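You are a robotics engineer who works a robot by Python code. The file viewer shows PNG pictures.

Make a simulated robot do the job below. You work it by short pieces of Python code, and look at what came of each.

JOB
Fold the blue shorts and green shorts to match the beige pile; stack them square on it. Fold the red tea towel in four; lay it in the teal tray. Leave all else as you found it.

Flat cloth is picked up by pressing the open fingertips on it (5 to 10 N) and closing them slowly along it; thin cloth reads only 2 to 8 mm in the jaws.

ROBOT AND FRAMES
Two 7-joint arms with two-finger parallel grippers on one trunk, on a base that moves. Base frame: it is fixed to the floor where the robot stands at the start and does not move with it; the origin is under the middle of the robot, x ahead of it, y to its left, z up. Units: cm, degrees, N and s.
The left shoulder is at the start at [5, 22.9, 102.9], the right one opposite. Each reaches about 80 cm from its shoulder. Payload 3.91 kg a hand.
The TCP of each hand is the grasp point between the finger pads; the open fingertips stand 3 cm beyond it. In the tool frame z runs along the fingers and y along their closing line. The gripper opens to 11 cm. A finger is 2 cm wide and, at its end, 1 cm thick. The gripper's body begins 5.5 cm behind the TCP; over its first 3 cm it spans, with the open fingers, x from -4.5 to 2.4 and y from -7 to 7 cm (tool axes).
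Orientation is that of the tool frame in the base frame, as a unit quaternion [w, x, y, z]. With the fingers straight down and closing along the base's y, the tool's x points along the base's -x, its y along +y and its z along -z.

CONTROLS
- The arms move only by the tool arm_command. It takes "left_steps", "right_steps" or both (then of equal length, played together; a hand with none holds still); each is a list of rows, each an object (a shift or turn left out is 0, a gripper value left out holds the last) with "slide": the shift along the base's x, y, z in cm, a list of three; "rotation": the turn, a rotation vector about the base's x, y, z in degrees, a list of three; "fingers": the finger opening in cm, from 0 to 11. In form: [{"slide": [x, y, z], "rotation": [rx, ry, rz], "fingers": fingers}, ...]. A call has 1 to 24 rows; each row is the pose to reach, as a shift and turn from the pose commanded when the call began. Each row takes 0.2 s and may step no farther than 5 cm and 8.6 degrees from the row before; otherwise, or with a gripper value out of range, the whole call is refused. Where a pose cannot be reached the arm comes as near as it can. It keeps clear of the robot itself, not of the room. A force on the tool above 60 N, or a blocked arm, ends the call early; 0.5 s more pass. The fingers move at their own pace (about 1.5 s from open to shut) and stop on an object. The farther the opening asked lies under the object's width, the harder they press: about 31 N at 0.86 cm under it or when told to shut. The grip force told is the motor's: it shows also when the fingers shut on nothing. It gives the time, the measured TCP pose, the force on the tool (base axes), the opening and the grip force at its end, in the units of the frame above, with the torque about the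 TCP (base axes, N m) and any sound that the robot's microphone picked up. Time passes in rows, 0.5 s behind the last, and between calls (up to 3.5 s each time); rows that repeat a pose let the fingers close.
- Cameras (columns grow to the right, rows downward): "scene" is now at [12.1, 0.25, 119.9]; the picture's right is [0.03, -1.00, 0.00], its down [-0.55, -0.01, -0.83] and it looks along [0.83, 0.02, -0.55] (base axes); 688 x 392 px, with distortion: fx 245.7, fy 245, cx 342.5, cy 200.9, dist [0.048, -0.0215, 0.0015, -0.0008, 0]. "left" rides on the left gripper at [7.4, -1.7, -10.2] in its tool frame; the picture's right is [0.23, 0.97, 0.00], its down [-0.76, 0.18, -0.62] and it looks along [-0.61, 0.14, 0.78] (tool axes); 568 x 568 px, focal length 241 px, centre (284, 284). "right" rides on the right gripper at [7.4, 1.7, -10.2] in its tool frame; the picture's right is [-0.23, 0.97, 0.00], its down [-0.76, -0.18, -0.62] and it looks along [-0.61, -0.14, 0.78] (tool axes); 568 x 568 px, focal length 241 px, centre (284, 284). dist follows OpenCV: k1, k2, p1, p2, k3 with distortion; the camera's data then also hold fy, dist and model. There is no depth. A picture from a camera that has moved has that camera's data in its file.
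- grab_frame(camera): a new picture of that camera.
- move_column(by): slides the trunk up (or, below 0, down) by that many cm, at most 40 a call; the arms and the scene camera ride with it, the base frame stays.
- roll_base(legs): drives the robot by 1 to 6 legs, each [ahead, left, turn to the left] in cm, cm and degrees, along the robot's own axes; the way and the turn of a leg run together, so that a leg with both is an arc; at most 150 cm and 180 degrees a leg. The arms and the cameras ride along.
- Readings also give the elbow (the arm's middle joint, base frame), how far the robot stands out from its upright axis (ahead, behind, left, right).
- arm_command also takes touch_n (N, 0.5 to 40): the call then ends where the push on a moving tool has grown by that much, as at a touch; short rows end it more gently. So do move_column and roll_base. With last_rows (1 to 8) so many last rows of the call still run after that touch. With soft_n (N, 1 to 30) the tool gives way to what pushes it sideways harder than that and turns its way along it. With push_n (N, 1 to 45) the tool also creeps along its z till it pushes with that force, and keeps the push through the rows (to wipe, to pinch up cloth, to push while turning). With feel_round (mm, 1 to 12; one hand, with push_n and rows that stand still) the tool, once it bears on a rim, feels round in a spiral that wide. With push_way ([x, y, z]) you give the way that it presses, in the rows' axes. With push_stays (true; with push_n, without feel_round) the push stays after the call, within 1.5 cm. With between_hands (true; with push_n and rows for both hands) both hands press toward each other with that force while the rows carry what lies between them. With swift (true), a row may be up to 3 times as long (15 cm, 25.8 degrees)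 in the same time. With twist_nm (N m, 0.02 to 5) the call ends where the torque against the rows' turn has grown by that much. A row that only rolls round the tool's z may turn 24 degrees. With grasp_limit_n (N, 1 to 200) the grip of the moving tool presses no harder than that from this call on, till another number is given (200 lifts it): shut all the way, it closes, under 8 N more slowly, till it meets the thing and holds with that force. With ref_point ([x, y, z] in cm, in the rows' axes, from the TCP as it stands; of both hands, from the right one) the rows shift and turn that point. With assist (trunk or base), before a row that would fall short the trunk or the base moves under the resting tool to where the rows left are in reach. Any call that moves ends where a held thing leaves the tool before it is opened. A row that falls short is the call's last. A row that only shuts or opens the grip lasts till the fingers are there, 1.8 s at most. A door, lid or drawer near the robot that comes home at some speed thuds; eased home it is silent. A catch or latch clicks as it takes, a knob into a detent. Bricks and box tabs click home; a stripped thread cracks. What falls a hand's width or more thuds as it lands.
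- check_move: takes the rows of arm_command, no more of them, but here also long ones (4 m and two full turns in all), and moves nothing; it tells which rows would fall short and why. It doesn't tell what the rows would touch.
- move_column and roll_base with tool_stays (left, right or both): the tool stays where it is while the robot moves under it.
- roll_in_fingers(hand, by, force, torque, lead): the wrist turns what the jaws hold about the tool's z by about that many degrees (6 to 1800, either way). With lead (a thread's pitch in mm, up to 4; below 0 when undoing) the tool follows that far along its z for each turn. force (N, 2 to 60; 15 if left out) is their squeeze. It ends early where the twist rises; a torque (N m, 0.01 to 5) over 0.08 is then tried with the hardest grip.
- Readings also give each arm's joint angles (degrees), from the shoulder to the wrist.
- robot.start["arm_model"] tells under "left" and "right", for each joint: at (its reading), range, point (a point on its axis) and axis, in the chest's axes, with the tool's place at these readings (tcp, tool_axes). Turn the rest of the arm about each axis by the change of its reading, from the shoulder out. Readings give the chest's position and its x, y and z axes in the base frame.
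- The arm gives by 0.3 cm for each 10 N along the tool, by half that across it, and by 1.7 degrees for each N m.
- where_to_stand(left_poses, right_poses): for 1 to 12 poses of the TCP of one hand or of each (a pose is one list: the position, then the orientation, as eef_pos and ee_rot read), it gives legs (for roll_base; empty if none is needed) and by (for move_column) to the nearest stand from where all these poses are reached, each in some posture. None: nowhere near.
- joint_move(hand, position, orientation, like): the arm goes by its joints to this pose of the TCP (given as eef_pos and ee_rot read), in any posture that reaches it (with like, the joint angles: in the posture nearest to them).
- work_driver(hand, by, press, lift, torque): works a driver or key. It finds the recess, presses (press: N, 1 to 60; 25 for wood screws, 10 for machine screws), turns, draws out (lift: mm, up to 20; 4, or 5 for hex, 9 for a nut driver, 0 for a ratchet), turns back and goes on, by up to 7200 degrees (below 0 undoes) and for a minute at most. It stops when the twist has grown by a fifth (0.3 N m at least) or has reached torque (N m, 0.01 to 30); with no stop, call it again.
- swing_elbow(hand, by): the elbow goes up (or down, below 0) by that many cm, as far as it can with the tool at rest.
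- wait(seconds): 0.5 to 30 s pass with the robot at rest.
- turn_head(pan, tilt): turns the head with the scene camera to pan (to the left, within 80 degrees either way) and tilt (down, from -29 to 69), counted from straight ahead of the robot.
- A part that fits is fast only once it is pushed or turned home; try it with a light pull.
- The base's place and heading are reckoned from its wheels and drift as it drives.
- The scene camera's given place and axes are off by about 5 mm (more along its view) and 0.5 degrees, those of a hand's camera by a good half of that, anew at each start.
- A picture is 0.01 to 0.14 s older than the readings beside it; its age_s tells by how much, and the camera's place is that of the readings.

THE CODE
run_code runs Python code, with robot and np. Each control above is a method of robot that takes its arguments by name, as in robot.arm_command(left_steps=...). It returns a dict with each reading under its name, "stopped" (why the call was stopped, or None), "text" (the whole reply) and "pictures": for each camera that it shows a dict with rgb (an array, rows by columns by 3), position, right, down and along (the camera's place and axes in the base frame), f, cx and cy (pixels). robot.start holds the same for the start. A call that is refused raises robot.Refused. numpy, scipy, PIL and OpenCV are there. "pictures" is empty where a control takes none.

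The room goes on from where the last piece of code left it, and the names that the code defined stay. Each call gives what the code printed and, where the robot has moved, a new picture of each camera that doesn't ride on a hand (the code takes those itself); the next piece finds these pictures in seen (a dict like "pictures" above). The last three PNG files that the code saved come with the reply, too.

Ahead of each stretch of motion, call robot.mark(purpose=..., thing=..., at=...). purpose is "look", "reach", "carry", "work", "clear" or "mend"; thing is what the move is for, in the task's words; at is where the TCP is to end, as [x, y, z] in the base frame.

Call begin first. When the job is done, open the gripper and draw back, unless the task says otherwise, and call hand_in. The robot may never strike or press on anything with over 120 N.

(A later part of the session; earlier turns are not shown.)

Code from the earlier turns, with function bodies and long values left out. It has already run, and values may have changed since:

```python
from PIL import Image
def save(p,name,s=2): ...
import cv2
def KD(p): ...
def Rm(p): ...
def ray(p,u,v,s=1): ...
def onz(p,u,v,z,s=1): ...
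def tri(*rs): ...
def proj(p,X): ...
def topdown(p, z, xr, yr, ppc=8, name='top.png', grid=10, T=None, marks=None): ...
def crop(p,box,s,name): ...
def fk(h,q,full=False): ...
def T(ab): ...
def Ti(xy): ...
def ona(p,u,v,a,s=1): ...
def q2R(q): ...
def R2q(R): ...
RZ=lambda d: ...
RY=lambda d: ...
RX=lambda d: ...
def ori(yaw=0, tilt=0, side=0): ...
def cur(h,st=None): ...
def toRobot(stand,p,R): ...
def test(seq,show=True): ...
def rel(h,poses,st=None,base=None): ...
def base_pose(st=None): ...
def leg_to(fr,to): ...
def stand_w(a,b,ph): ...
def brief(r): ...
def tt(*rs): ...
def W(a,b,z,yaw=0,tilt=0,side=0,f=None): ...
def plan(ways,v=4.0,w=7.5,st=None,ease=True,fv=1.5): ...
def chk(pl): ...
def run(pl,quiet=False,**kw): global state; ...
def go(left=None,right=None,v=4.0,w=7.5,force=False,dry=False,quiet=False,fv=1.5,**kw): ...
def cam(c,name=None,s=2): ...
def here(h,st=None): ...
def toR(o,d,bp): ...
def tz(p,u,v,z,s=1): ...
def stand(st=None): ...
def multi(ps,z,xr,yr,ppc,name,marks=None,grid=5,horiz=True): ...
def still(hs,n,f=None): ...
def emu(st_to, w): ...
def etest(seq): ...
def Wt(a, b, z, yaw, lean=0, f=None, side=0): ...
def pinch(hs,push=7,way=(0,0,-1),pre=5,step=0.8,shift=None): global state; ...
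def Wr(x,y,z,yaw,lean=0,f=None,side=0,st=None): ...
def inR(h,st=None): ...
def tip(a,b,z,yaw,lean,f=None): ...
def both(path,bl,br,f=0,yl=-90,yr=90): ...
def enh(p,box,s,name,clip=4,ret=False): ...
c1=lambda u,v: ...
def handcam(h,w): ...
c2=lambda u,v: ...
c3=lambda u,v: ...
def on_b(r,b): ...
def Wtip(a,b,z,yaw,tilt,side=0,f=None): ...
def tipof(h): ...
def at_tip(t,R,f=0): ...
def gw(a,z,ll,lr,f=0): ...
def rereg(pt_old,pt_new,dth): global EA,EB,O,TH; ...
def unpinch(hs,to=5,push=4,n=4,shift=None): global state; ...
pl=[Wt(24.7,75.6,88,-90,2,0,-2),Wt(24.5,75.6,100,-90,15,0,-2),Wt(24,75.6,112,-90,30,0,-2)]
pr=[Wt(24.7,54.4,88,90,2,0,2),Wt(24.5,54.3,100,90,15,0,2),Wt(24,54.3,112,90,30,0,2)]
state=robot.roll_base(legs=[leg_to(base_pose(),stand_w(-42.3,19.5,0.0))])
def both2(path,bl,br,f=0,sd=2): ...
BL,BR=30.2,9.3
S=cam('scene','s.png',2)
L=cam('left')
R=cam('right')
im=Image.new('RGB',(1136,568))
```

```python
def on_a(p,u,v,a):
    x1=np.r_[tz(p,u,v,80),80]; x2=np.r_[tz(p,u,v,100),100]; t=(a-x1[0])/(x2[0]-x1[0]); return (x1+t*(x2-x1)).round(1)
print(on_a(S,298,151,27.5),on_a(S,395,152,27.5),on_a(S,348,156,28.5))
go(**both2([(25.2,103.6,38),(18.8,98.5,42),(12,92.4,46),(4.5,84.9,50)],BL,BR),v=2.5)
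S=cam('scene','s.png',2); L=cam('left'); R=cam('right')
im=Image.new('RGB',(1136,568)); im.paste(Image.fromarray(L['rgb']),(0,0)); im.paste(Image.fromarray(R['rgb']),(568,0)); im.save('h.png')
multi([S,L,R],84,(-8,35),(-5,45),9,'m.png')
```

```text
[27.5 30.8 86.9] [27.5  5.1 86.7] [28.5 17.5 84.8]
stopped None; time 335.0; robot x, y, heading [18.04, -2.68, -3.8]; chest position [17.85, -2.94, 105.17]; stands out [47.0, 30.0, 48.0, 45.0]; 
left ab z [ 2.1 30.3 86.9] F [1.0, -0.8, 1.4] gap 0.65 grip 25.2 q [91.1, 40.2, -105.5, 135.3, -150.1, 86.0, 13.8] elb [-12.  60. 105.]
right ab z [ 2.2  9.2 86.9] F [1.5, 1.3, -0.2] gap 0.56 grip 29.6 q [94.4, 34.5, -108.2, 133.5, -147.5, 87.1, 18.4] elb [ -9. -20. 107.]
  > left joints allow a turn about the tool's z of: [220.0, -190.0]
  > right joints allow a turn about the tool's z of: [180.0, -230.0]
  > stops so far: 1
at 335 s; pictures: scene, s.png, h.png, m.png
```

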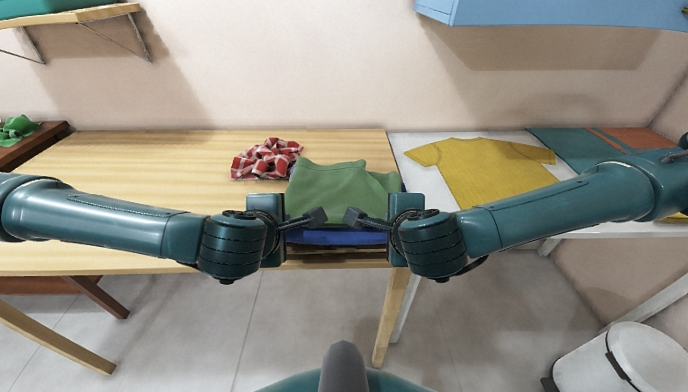

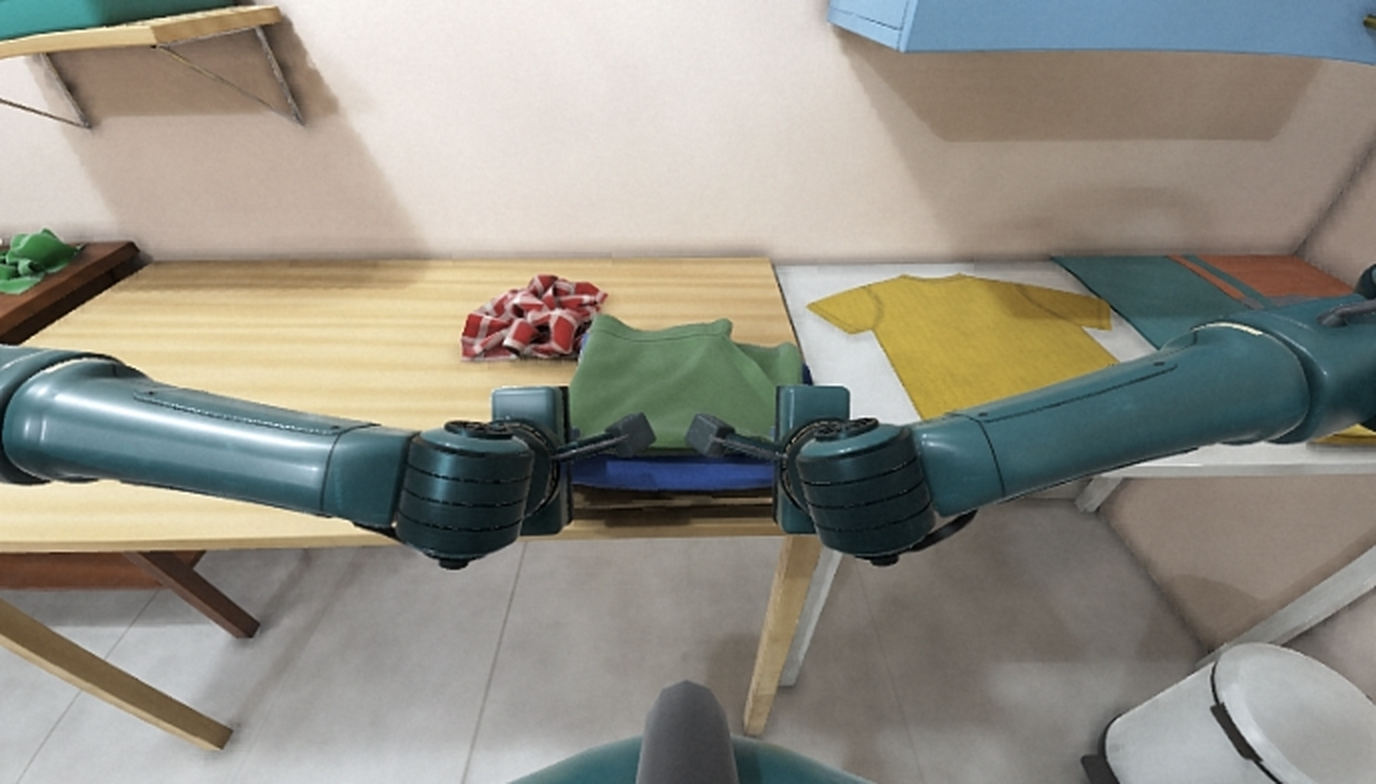

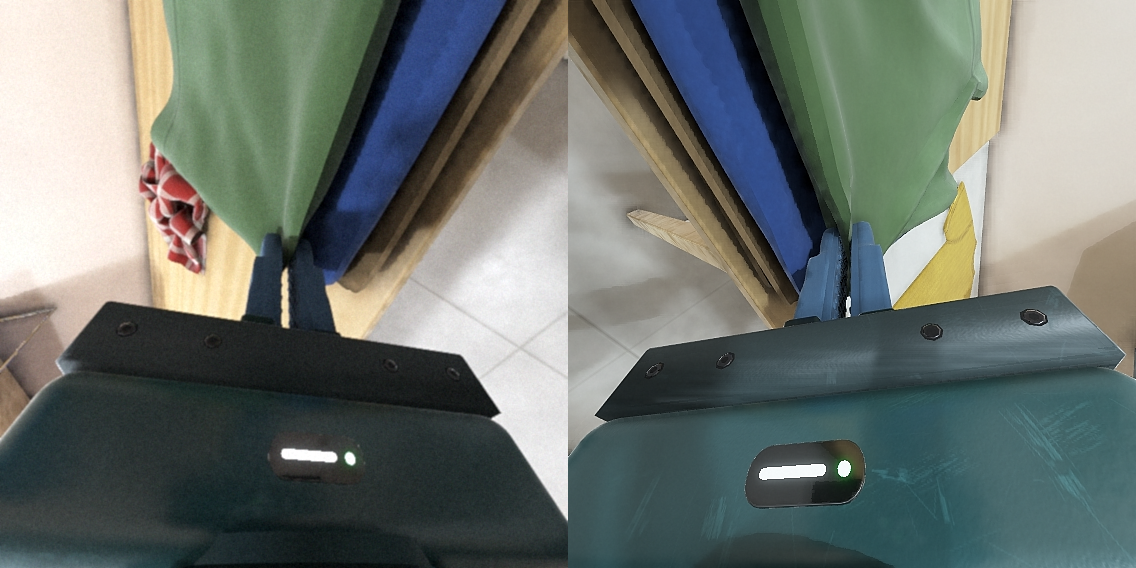

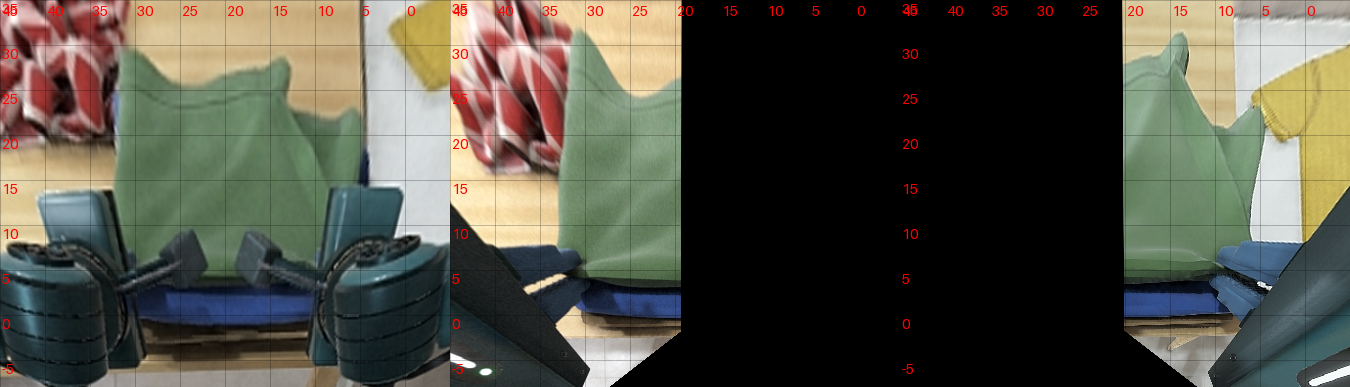

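```python
print('L waist',tt(ray(S,300,157),ray(L,152,130)))
print('R waist',tt(ray(S,364,160),ray(R,419,85)))
print('hem corner',tt(ray(S,398,172),ray(R,391,190)))
# fold line: intersect planes from the two hand cams & scene
print('fold',on_a(S,343,228,2.0),on_a(S,343,228,3.0), on_a(L,395,0,2.0),on_a(L,395,0,3.0))
print('blue fold',on_a(S,343,244,0.5),on_a(S,343,244,1.5), on_a(L,508,0,0.5),on_a(L,508,0,1.5))
```

```text
L waist (array([28. , 30. , 84.9]), [0.53, 0.53])
R waist (array([24.8, 13.9, 86. ]), [0.43, 0.43])
hem corner (array([22.6,  5.2, 84.2]), [0.5, 0.5])
fold [ 2.  18.7 85.2] [ 3.  18.7 84.1] [ 2.  20.1 85.9] [ 3.  19.6 84.5]
blue fold [ 0.5 18.7 82.2] [ 1.5 18.7 80.9] [ 0.5 18.6 81.8] [ 1.5 17.7 79.2]
at 335 s; pictures: none, as the robot has not moved
```

```python
go(**both2([(3.3,84.8,48)],BL,BR),v=1.0,quiet=True)
robot.mark(purpose='clear',thing='green shorts',at=[*T([-3.5,BL]),92])
go(**both2([(3.3,84.9,48)],BL,BR,f=3),fv=0.8,quiet=True)
go(**both2([(1.0,85.6,40),(-1.8,87,31),(-2.2,91,25)],BL,BR,f=3),v=1.8)
S=cam('scene','s.png',2); L=cam('left'); R=cam('right')
im=Image.new('RGB',(1136,568)); im.paste(Image.fromarray(L['rgb']),(0,0)); im.paste(Image.fromarray(R['rgb']),(568,0)); im.save('h.png')
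multi([S,L,R],84,(-8,35),(-5,45),9,'m.png')
```

```text
stopped None; time 339.8; robot x, y, heading [18.04, -2.68, -3.8]; chest position [17.83, -2.94, 104.98]; stands out [42.0, 30.0, 48.0, 46.0]; 
left ab z [-3.4 30.4 93.7] F [0.1, 0.3, 0.8] gap 3.01 grip 0.0 q [102.6, 42.7, -89.2, 133.8, -101.9, 88.6, 1.5] elb [-13.  61. 110.]
right ab z [-3.4  9.2 93.6] F [0.3, 0.0, -0.2] gap 3.04 grip 0.0 q [104.1, 37.2, -90.8, 132.2, -101.8, 89.0, 6.4] elb [-11. -21. 111.]
  > left joints allow a turn about the tool's z of: [170.0, -180.0]
  > right joints allow a turn about the tool's z of: [170.0, -180.0]
  > stops so far: 1
at 340 s; pictures: scene, s.png, h.png, m.png
```

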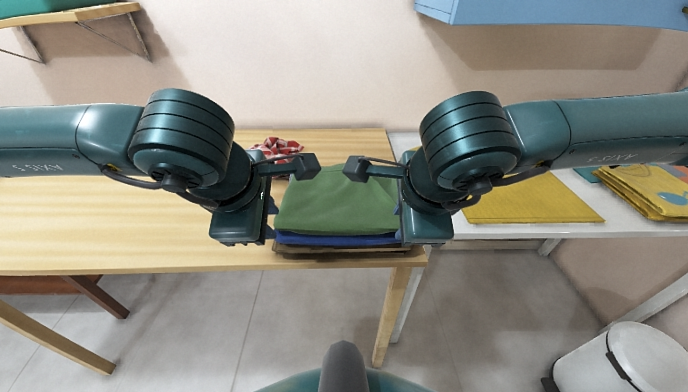

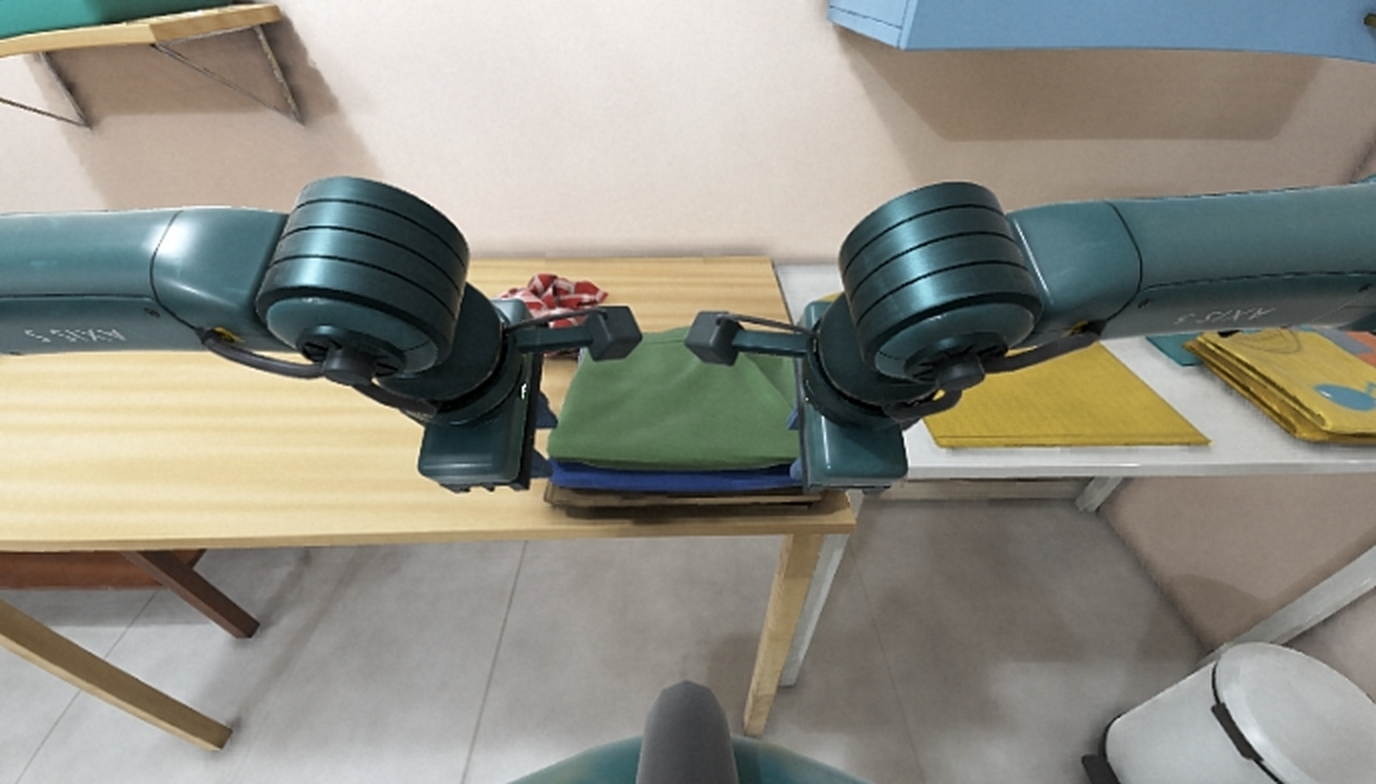

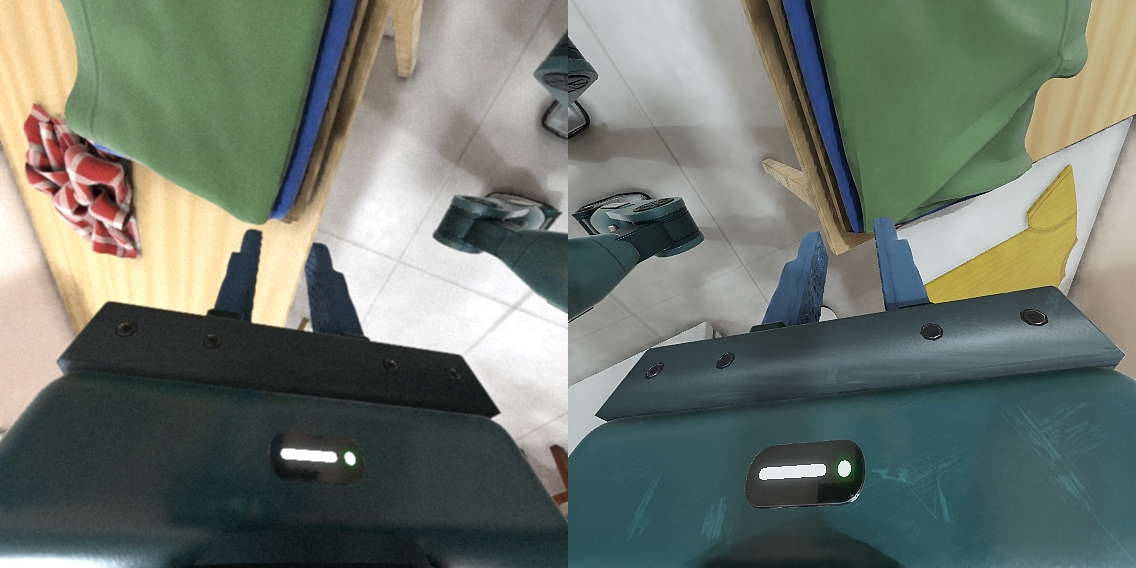

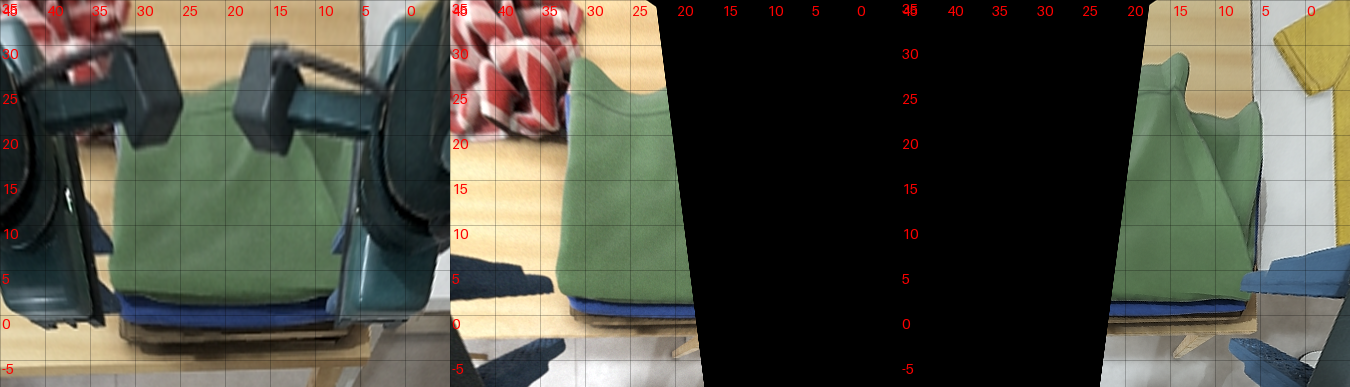

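```python
robot.mark(purpose='reach',thing='red tea towel',at=[*T([30,47]),100])
go(left=[Wr(46,8,98,-50,25,4),Wr(58,-4,102,0,28,4)],right=[Wr(42,-18,97,50,20,4),Wr(42,-28,100,0,20,4)],v=4,quiet=True)
state=robot.roll_base(legs=[leg_to(base_pose(),stand_w(-27,49,0.0))]); brief(state); print(stand())
S=cam('scene','s.png',2); L=cam('left'); R=cam('right')
save(L,'h.png',2)
multi([S,L],80,(15,60),(20,65),14,'m.png')
```

```text
stopped None; time 346.1; robot x, y, heading [33.57, 26.44, -3.3]; chest position [33.7, 26.31, 105.03]; stands out [62.0, 30.0, 30.0, 57.0]; 
left ab z [ 30.7  45.4 102. ] F [0.3, 0.3, 0.9] gap 3.84 grip 0.0 q [103.3, 1.6, -83.5, 65.2, -105.9, 89.3, 62.5] elb [  8.  71. 112.]
right ab z [ 15.   21.3 100. ] F [0.4, -0.3, -0.1] gap 4.03 grip 0.1 q [106.7, 67.4, -83.0, 121.0, -89.1, 94.2, 53.6] elb [ -9.  -2. 109.]
  > stops so far: 1
[-27.56585154  48.86839928   0.7       ]
at 346 s; pictures: scene, s.png, h.png, m.png
```

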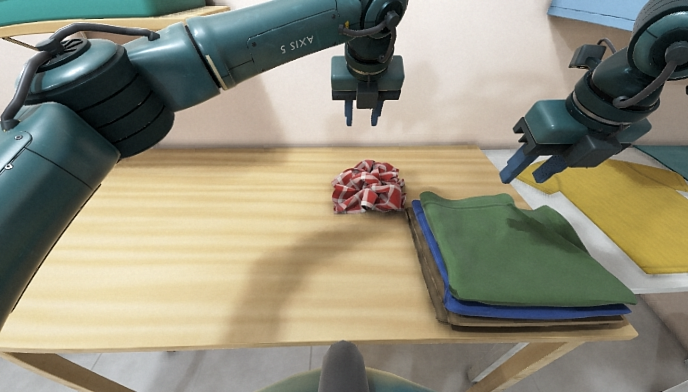

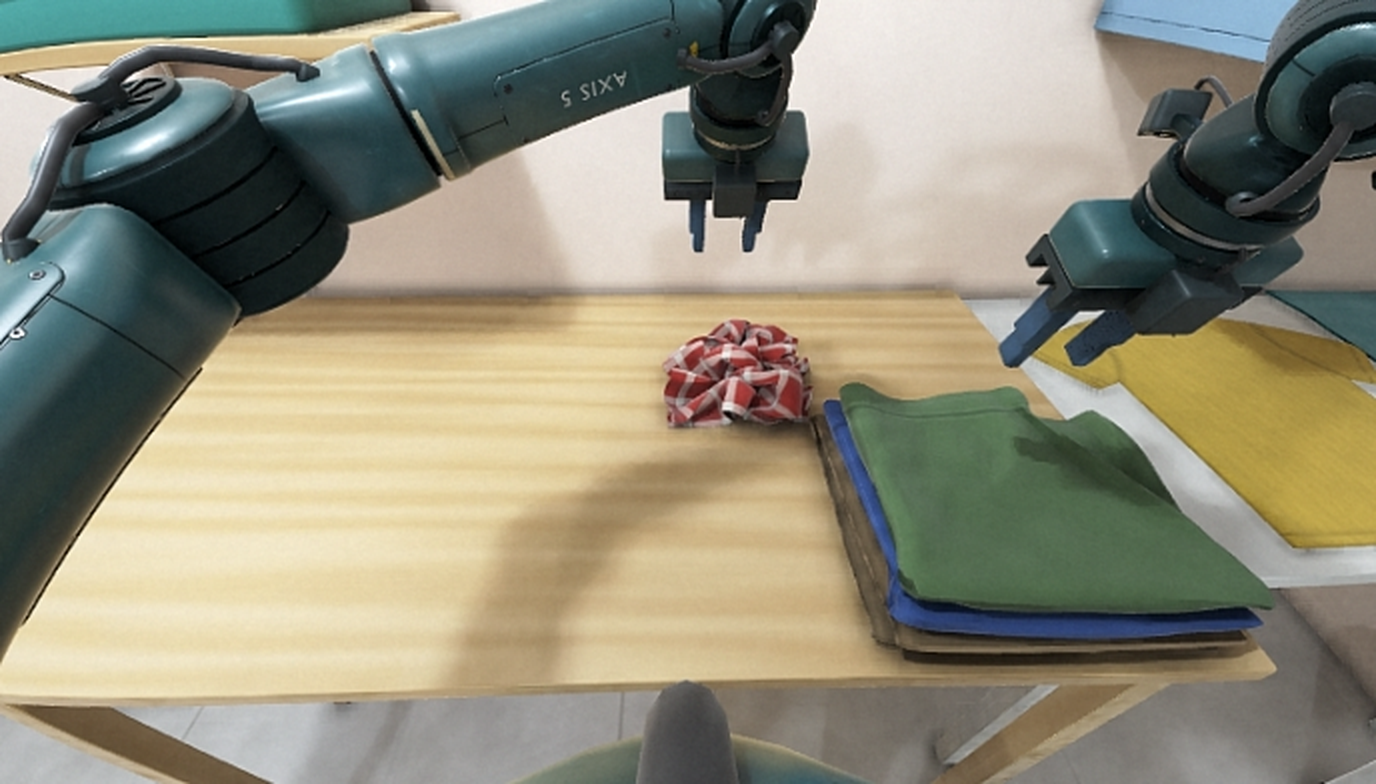

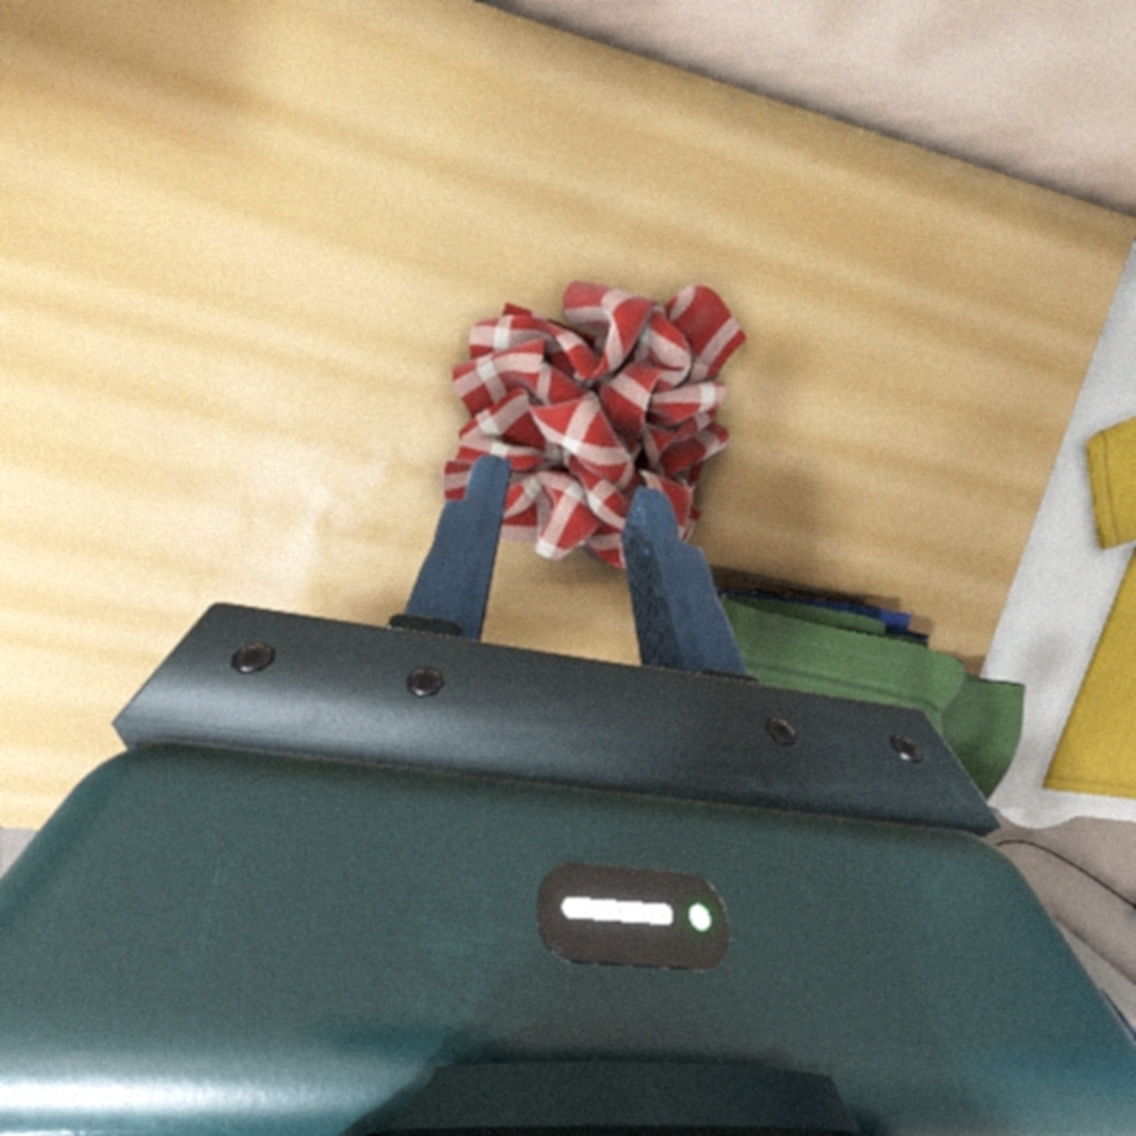

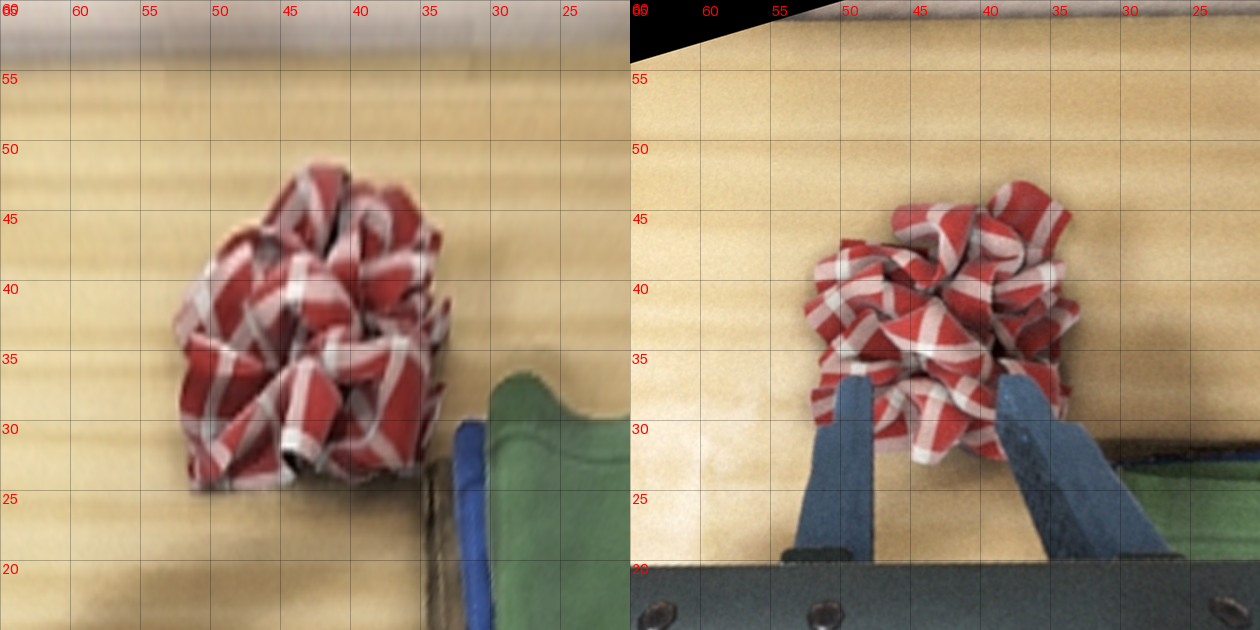

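```python
def avg(c,n=6):
    ps=[cam(c) for i in range(n)]; p=dict(ps[0]); p['rgb']=np.mean([q['rgb'].astype(float) for q in ps],0).round().astype('uint8'); return p
def zoom(p,box,s,name,ret=False):
    a=cv2.resize(np.ascontiguousarray(p['rgb'][box[1]:box[3],box[0]:box[2]]),None,fx=s,fy=s,interpolation=cv2.INTER_LANCZOS4)
    b=cv2.GaussianBlur(a,(0,0),s*0.9); a=cv2.addWeighted(a,1.7,b,-0.7,0); im=Image.fromarray(a)
    if name: im.save(name)
    return im
S1=avg('scene'); L1=avg('left'); R1=avg('right')
zoom(L1,(210,130,385,295),6,'e1.png'); zoom(S1,(322,152,418,222),10,'e2.png'); save(R1,'h.png',2)
```

```text
at 346 s; pictures: e1.png, e2.png, h.png
```

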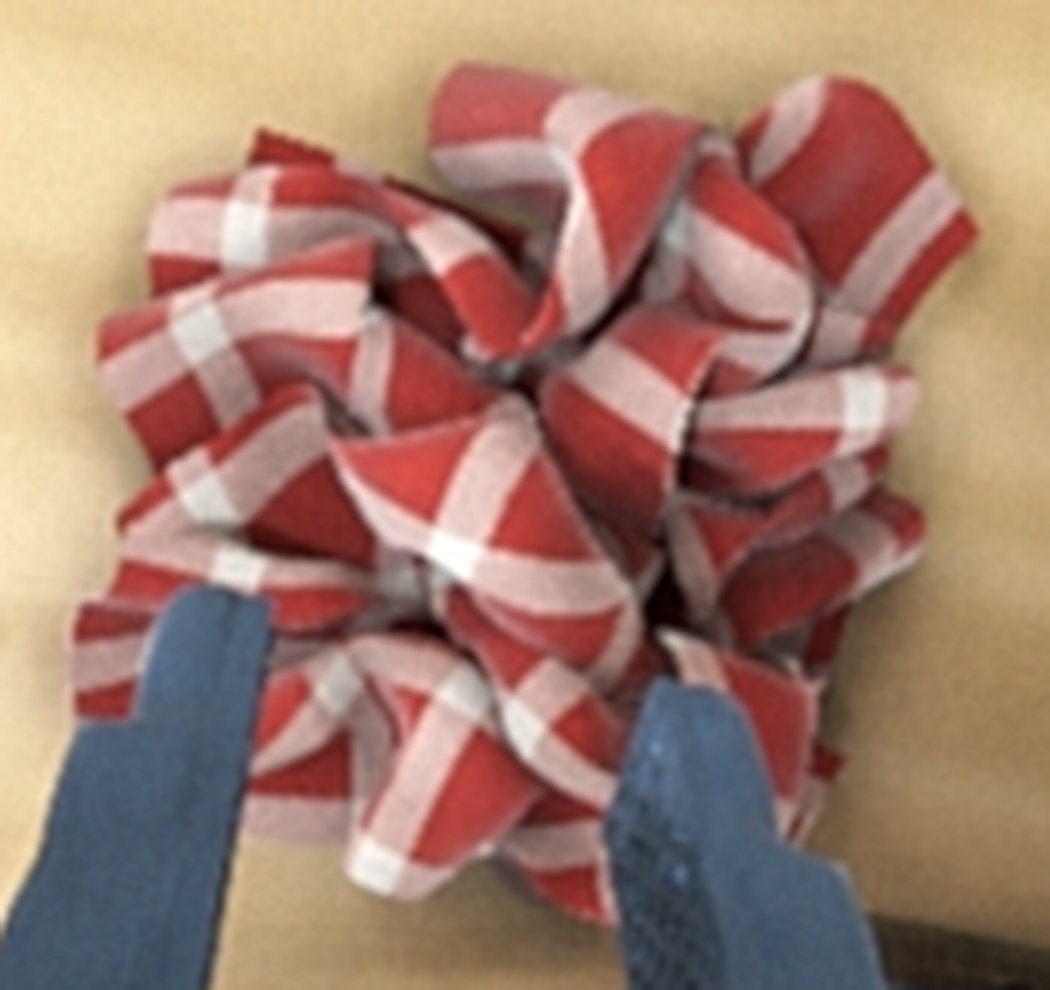

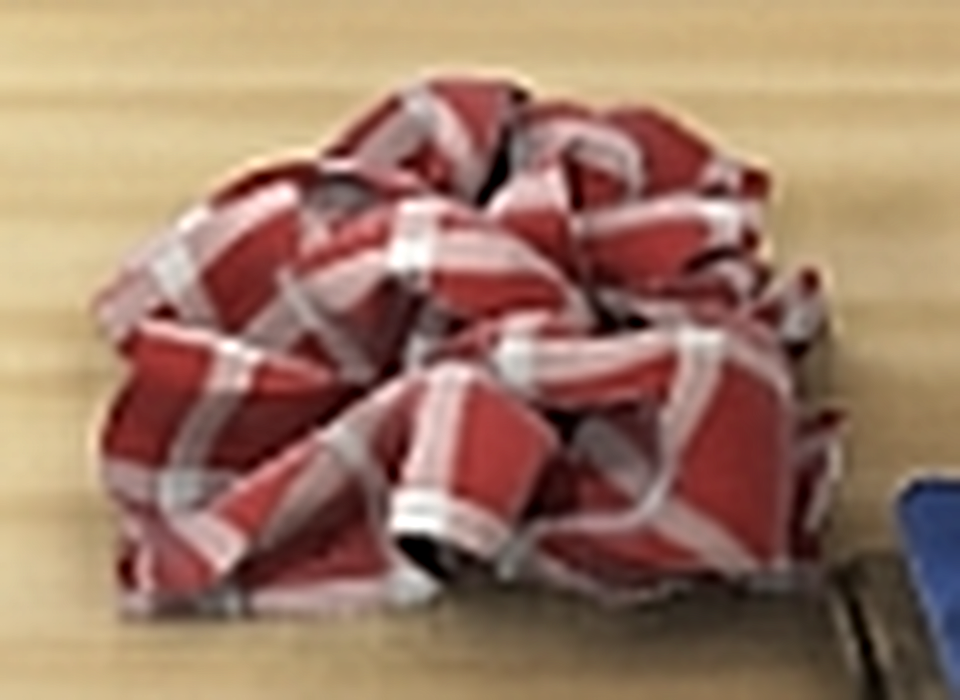

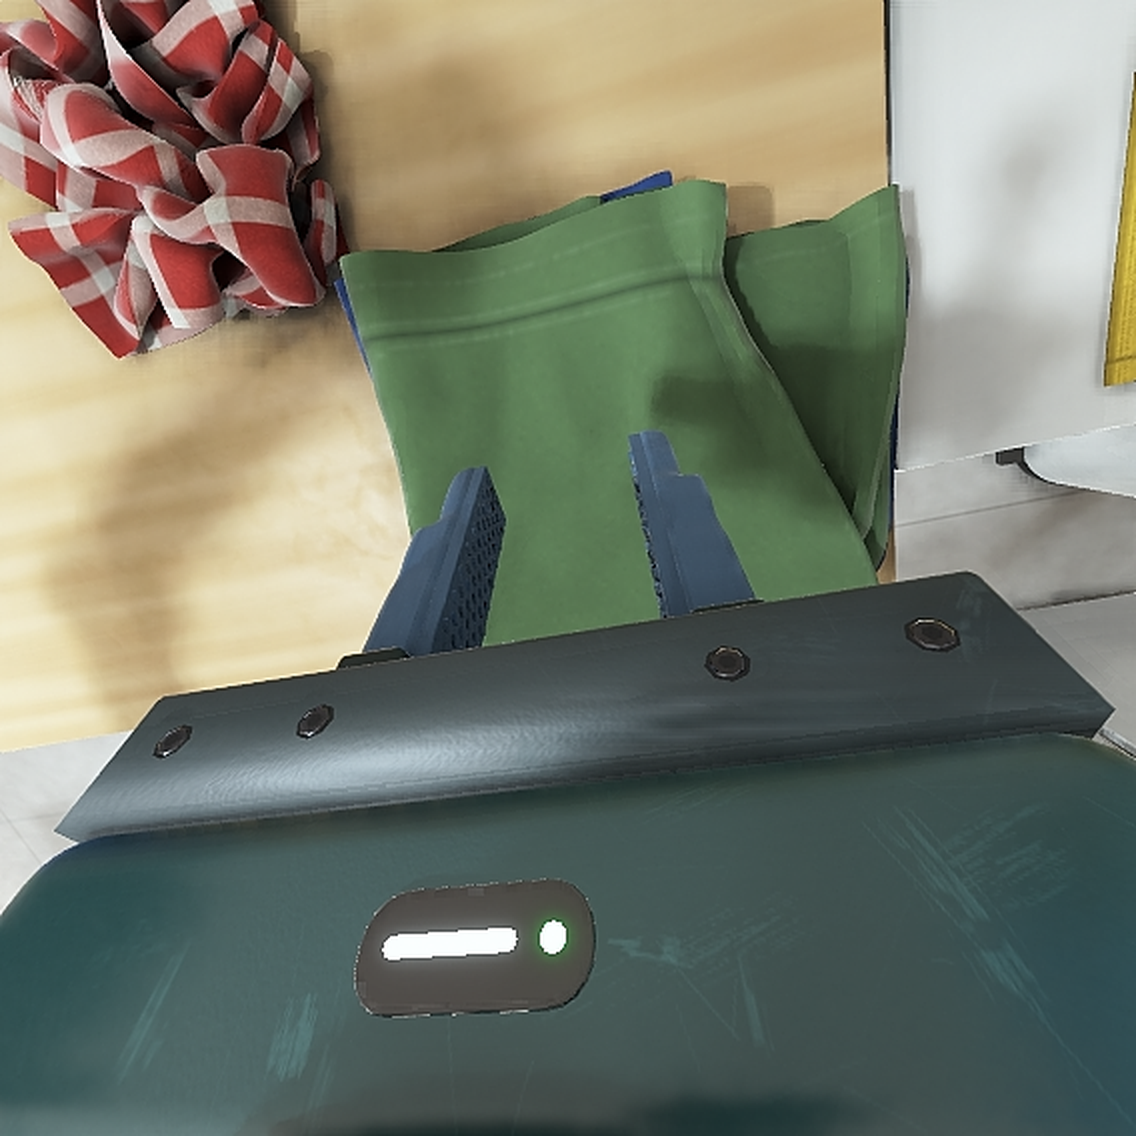

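```python
zoom(R1,(0,0,190,190),6,'e1.png')
multi([L1,R1],79,(22,50),(28,56),22,'m.png')
```

```text
at 346 s; pictures: e1.png, m.png
```

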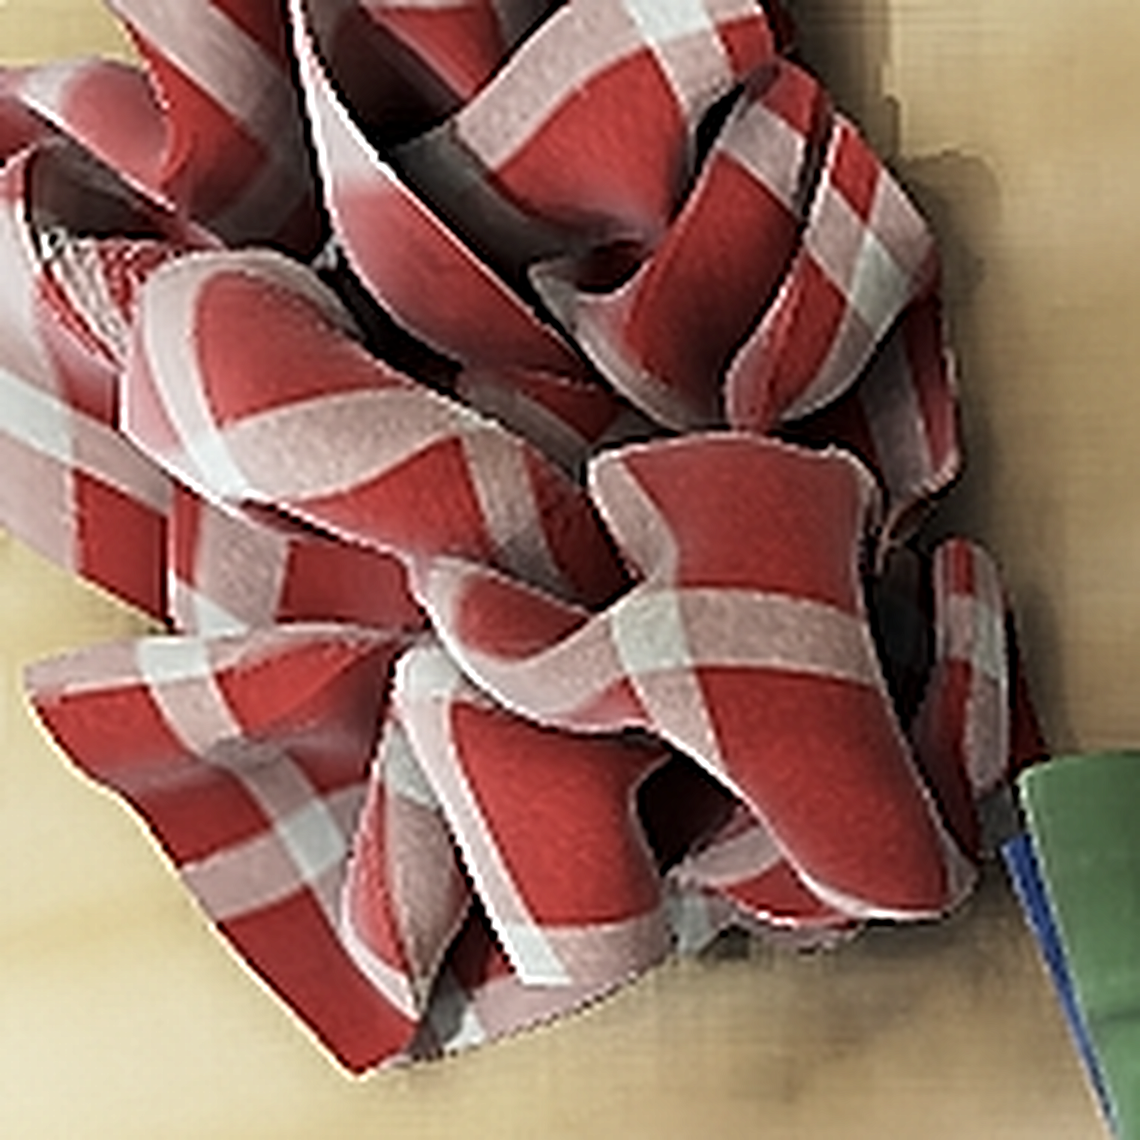

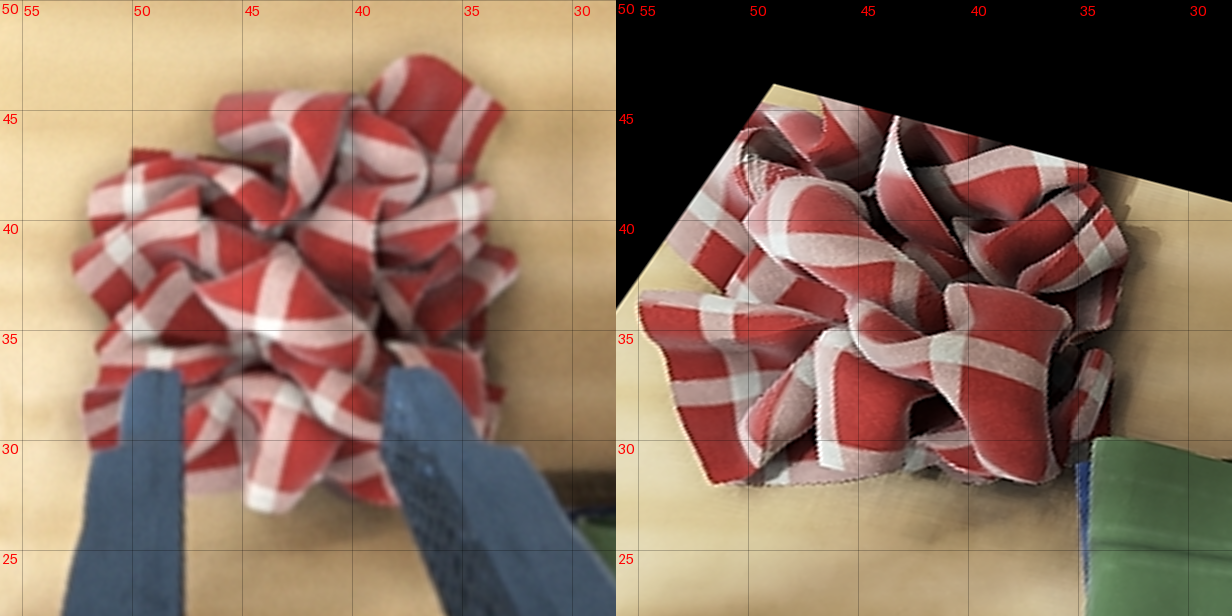

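```python
robot.mark(purpose='reach',thing='red tea towel',at=[*T([29,51]),81])
go(left=[W(29.5,49,96,-45,12,0,4),Wt(29,51.2,87.5,-90,0,4)],v=3.5)
S=cam('scene','s.png',2); L2=avg('left',3); save(L2,'h.png',2)
multi([L2,R1],78.2,(20,48),(36,60),24,'m.png',grid=2)
```

```text
stopped None; time 349.4; robot x, y, heading [33.59, 26.46, -3.3]; chest position [33.7, 26.34, 105.03]; stands out [62.0, 30.0, 30.0, 57.0]; 
left ab z [29.  51.2 87.5] F [0.0, -0.1, 0.8] gap 3.84 grip 0.1 q [89.7, 5.6, -86.2, 56.8, -92.1, 92.9, -39.5] elb [  8.  73. 105.]
right ab z [ 15.   21.3 100. ] F [0.3, -0.1, 0.0] gap 4.03 grip 0.1 q [106.7, 67.4, -83.0, 121.0, -89.1, 94.2, 53.6] elb [ -9.  -2. 109.]
  > left joints allow a turn about the tool's z of: [130.0, -210.0]
  > stops so far: 1
at 349 s; pictures: scene, s.png, h.png, m.png
```

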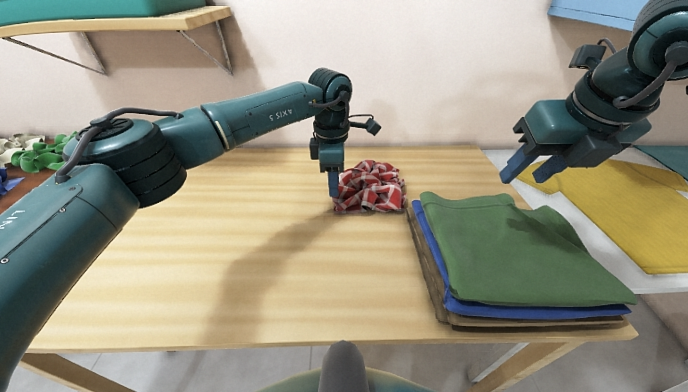

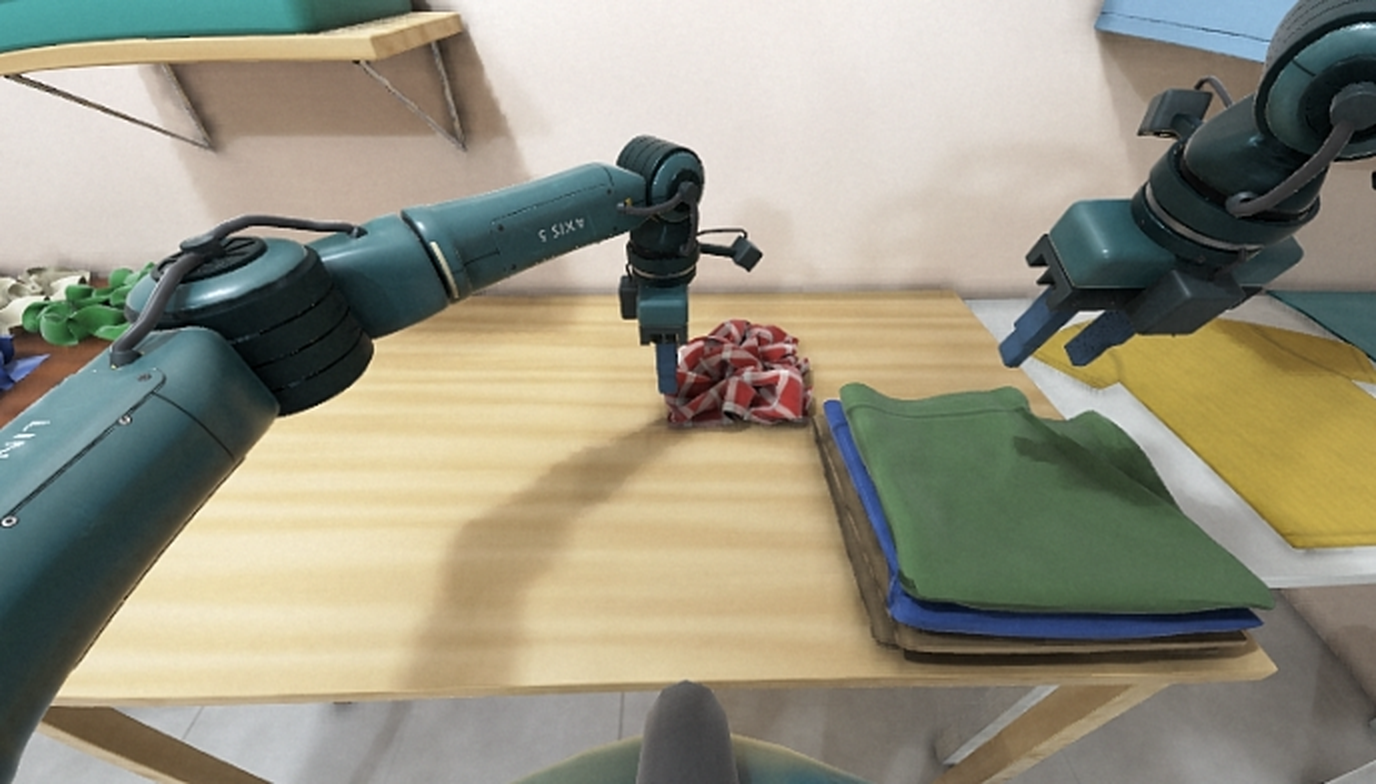

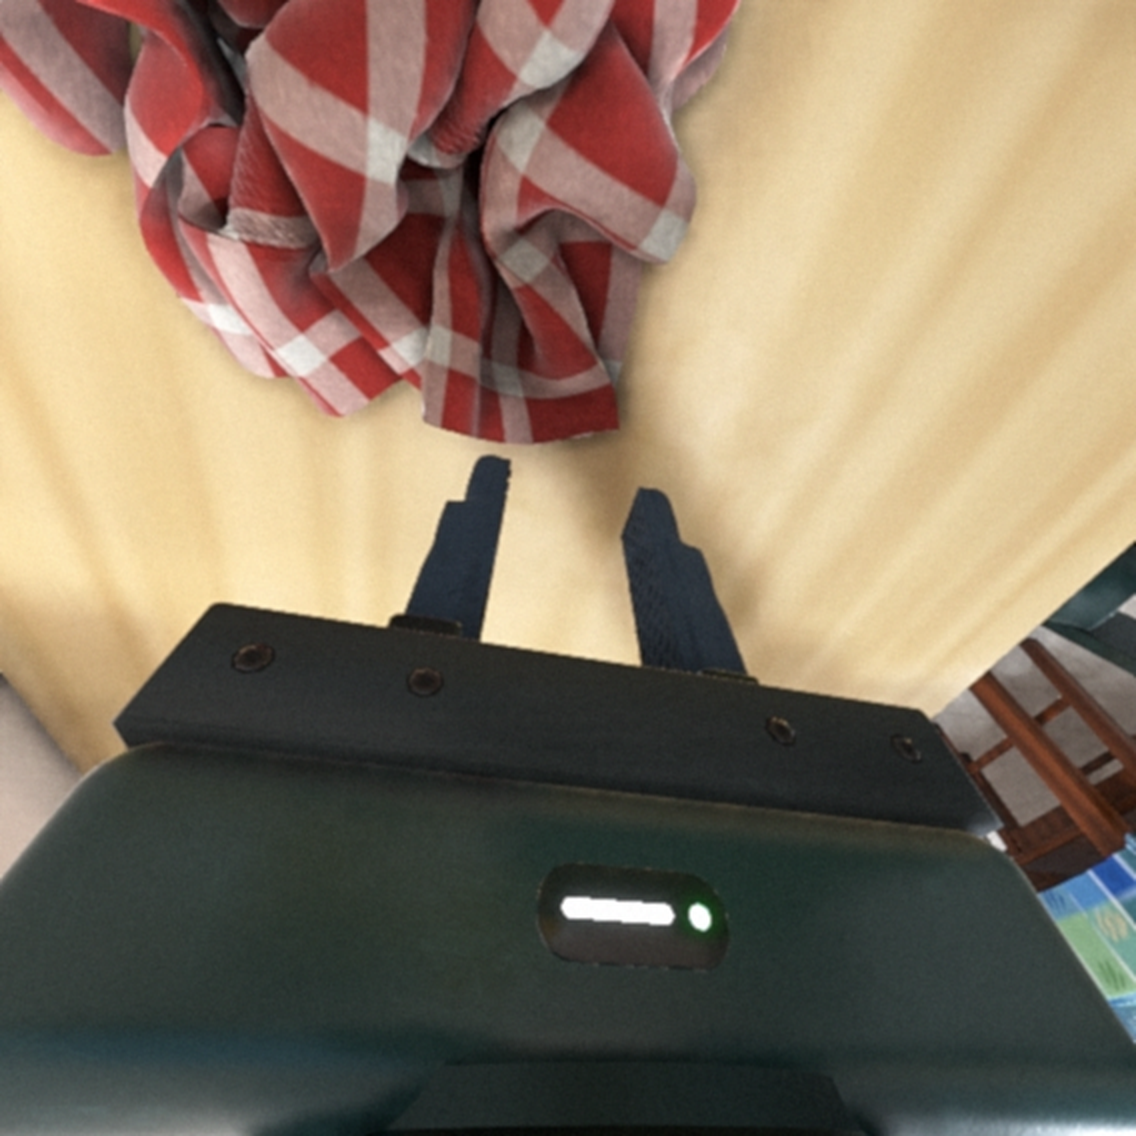

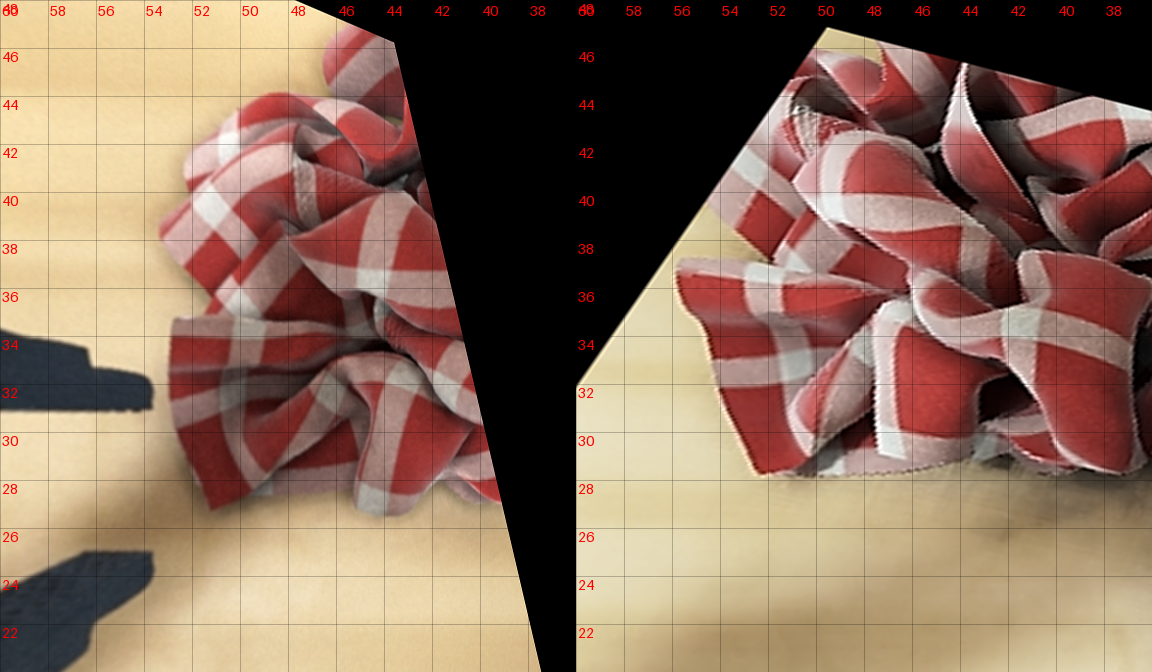

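```python
zoom(L2,(200,120,345,235),8,'e1.png'); S2=avg('scene'); zoom(S2,(326,190,366,220),24,'e2.png')
print('tip',tt(ray(L2,309.5,214.5),ray(R1,355/6,1075/6)))
print('cross bottom',tt(ray(L2,306,184),ray(R1,445/6,1025/6)))
print('cross top',tt(ray(L2,252,189),ray(R1,310/6,840/6)))
print('cone cross',tt(ray(L2,262,128),ray(R1,410/6,770/6)))
print('tube cross',tt(ray(L2,332,120),ray(R1,530/6,955/6)))
print('edge wave',tt(ray(L2,212,210),ray(R1,25/6,680/6)))
```

```text
tip (array([27.3, 50.2, 80.7]), [0.21, 0.21])
cross bottom (array([28.1, 48.4, 79.8]), [0.2, 0.2])
cross top (array([31.9, 49.6, 79.8]), [0.29, 0.29])
cone cross (array([31.8, 45.6, 81.2]), [0.38, 0.38])
tube cross (array([28.1, 44.3, 81.8]), [0.36, 0.36])
edge wave (array([33.8, 50.2, 83.6]), [0.28, 0.28])
at 349 s; pictures: e1.png, e2.png
```

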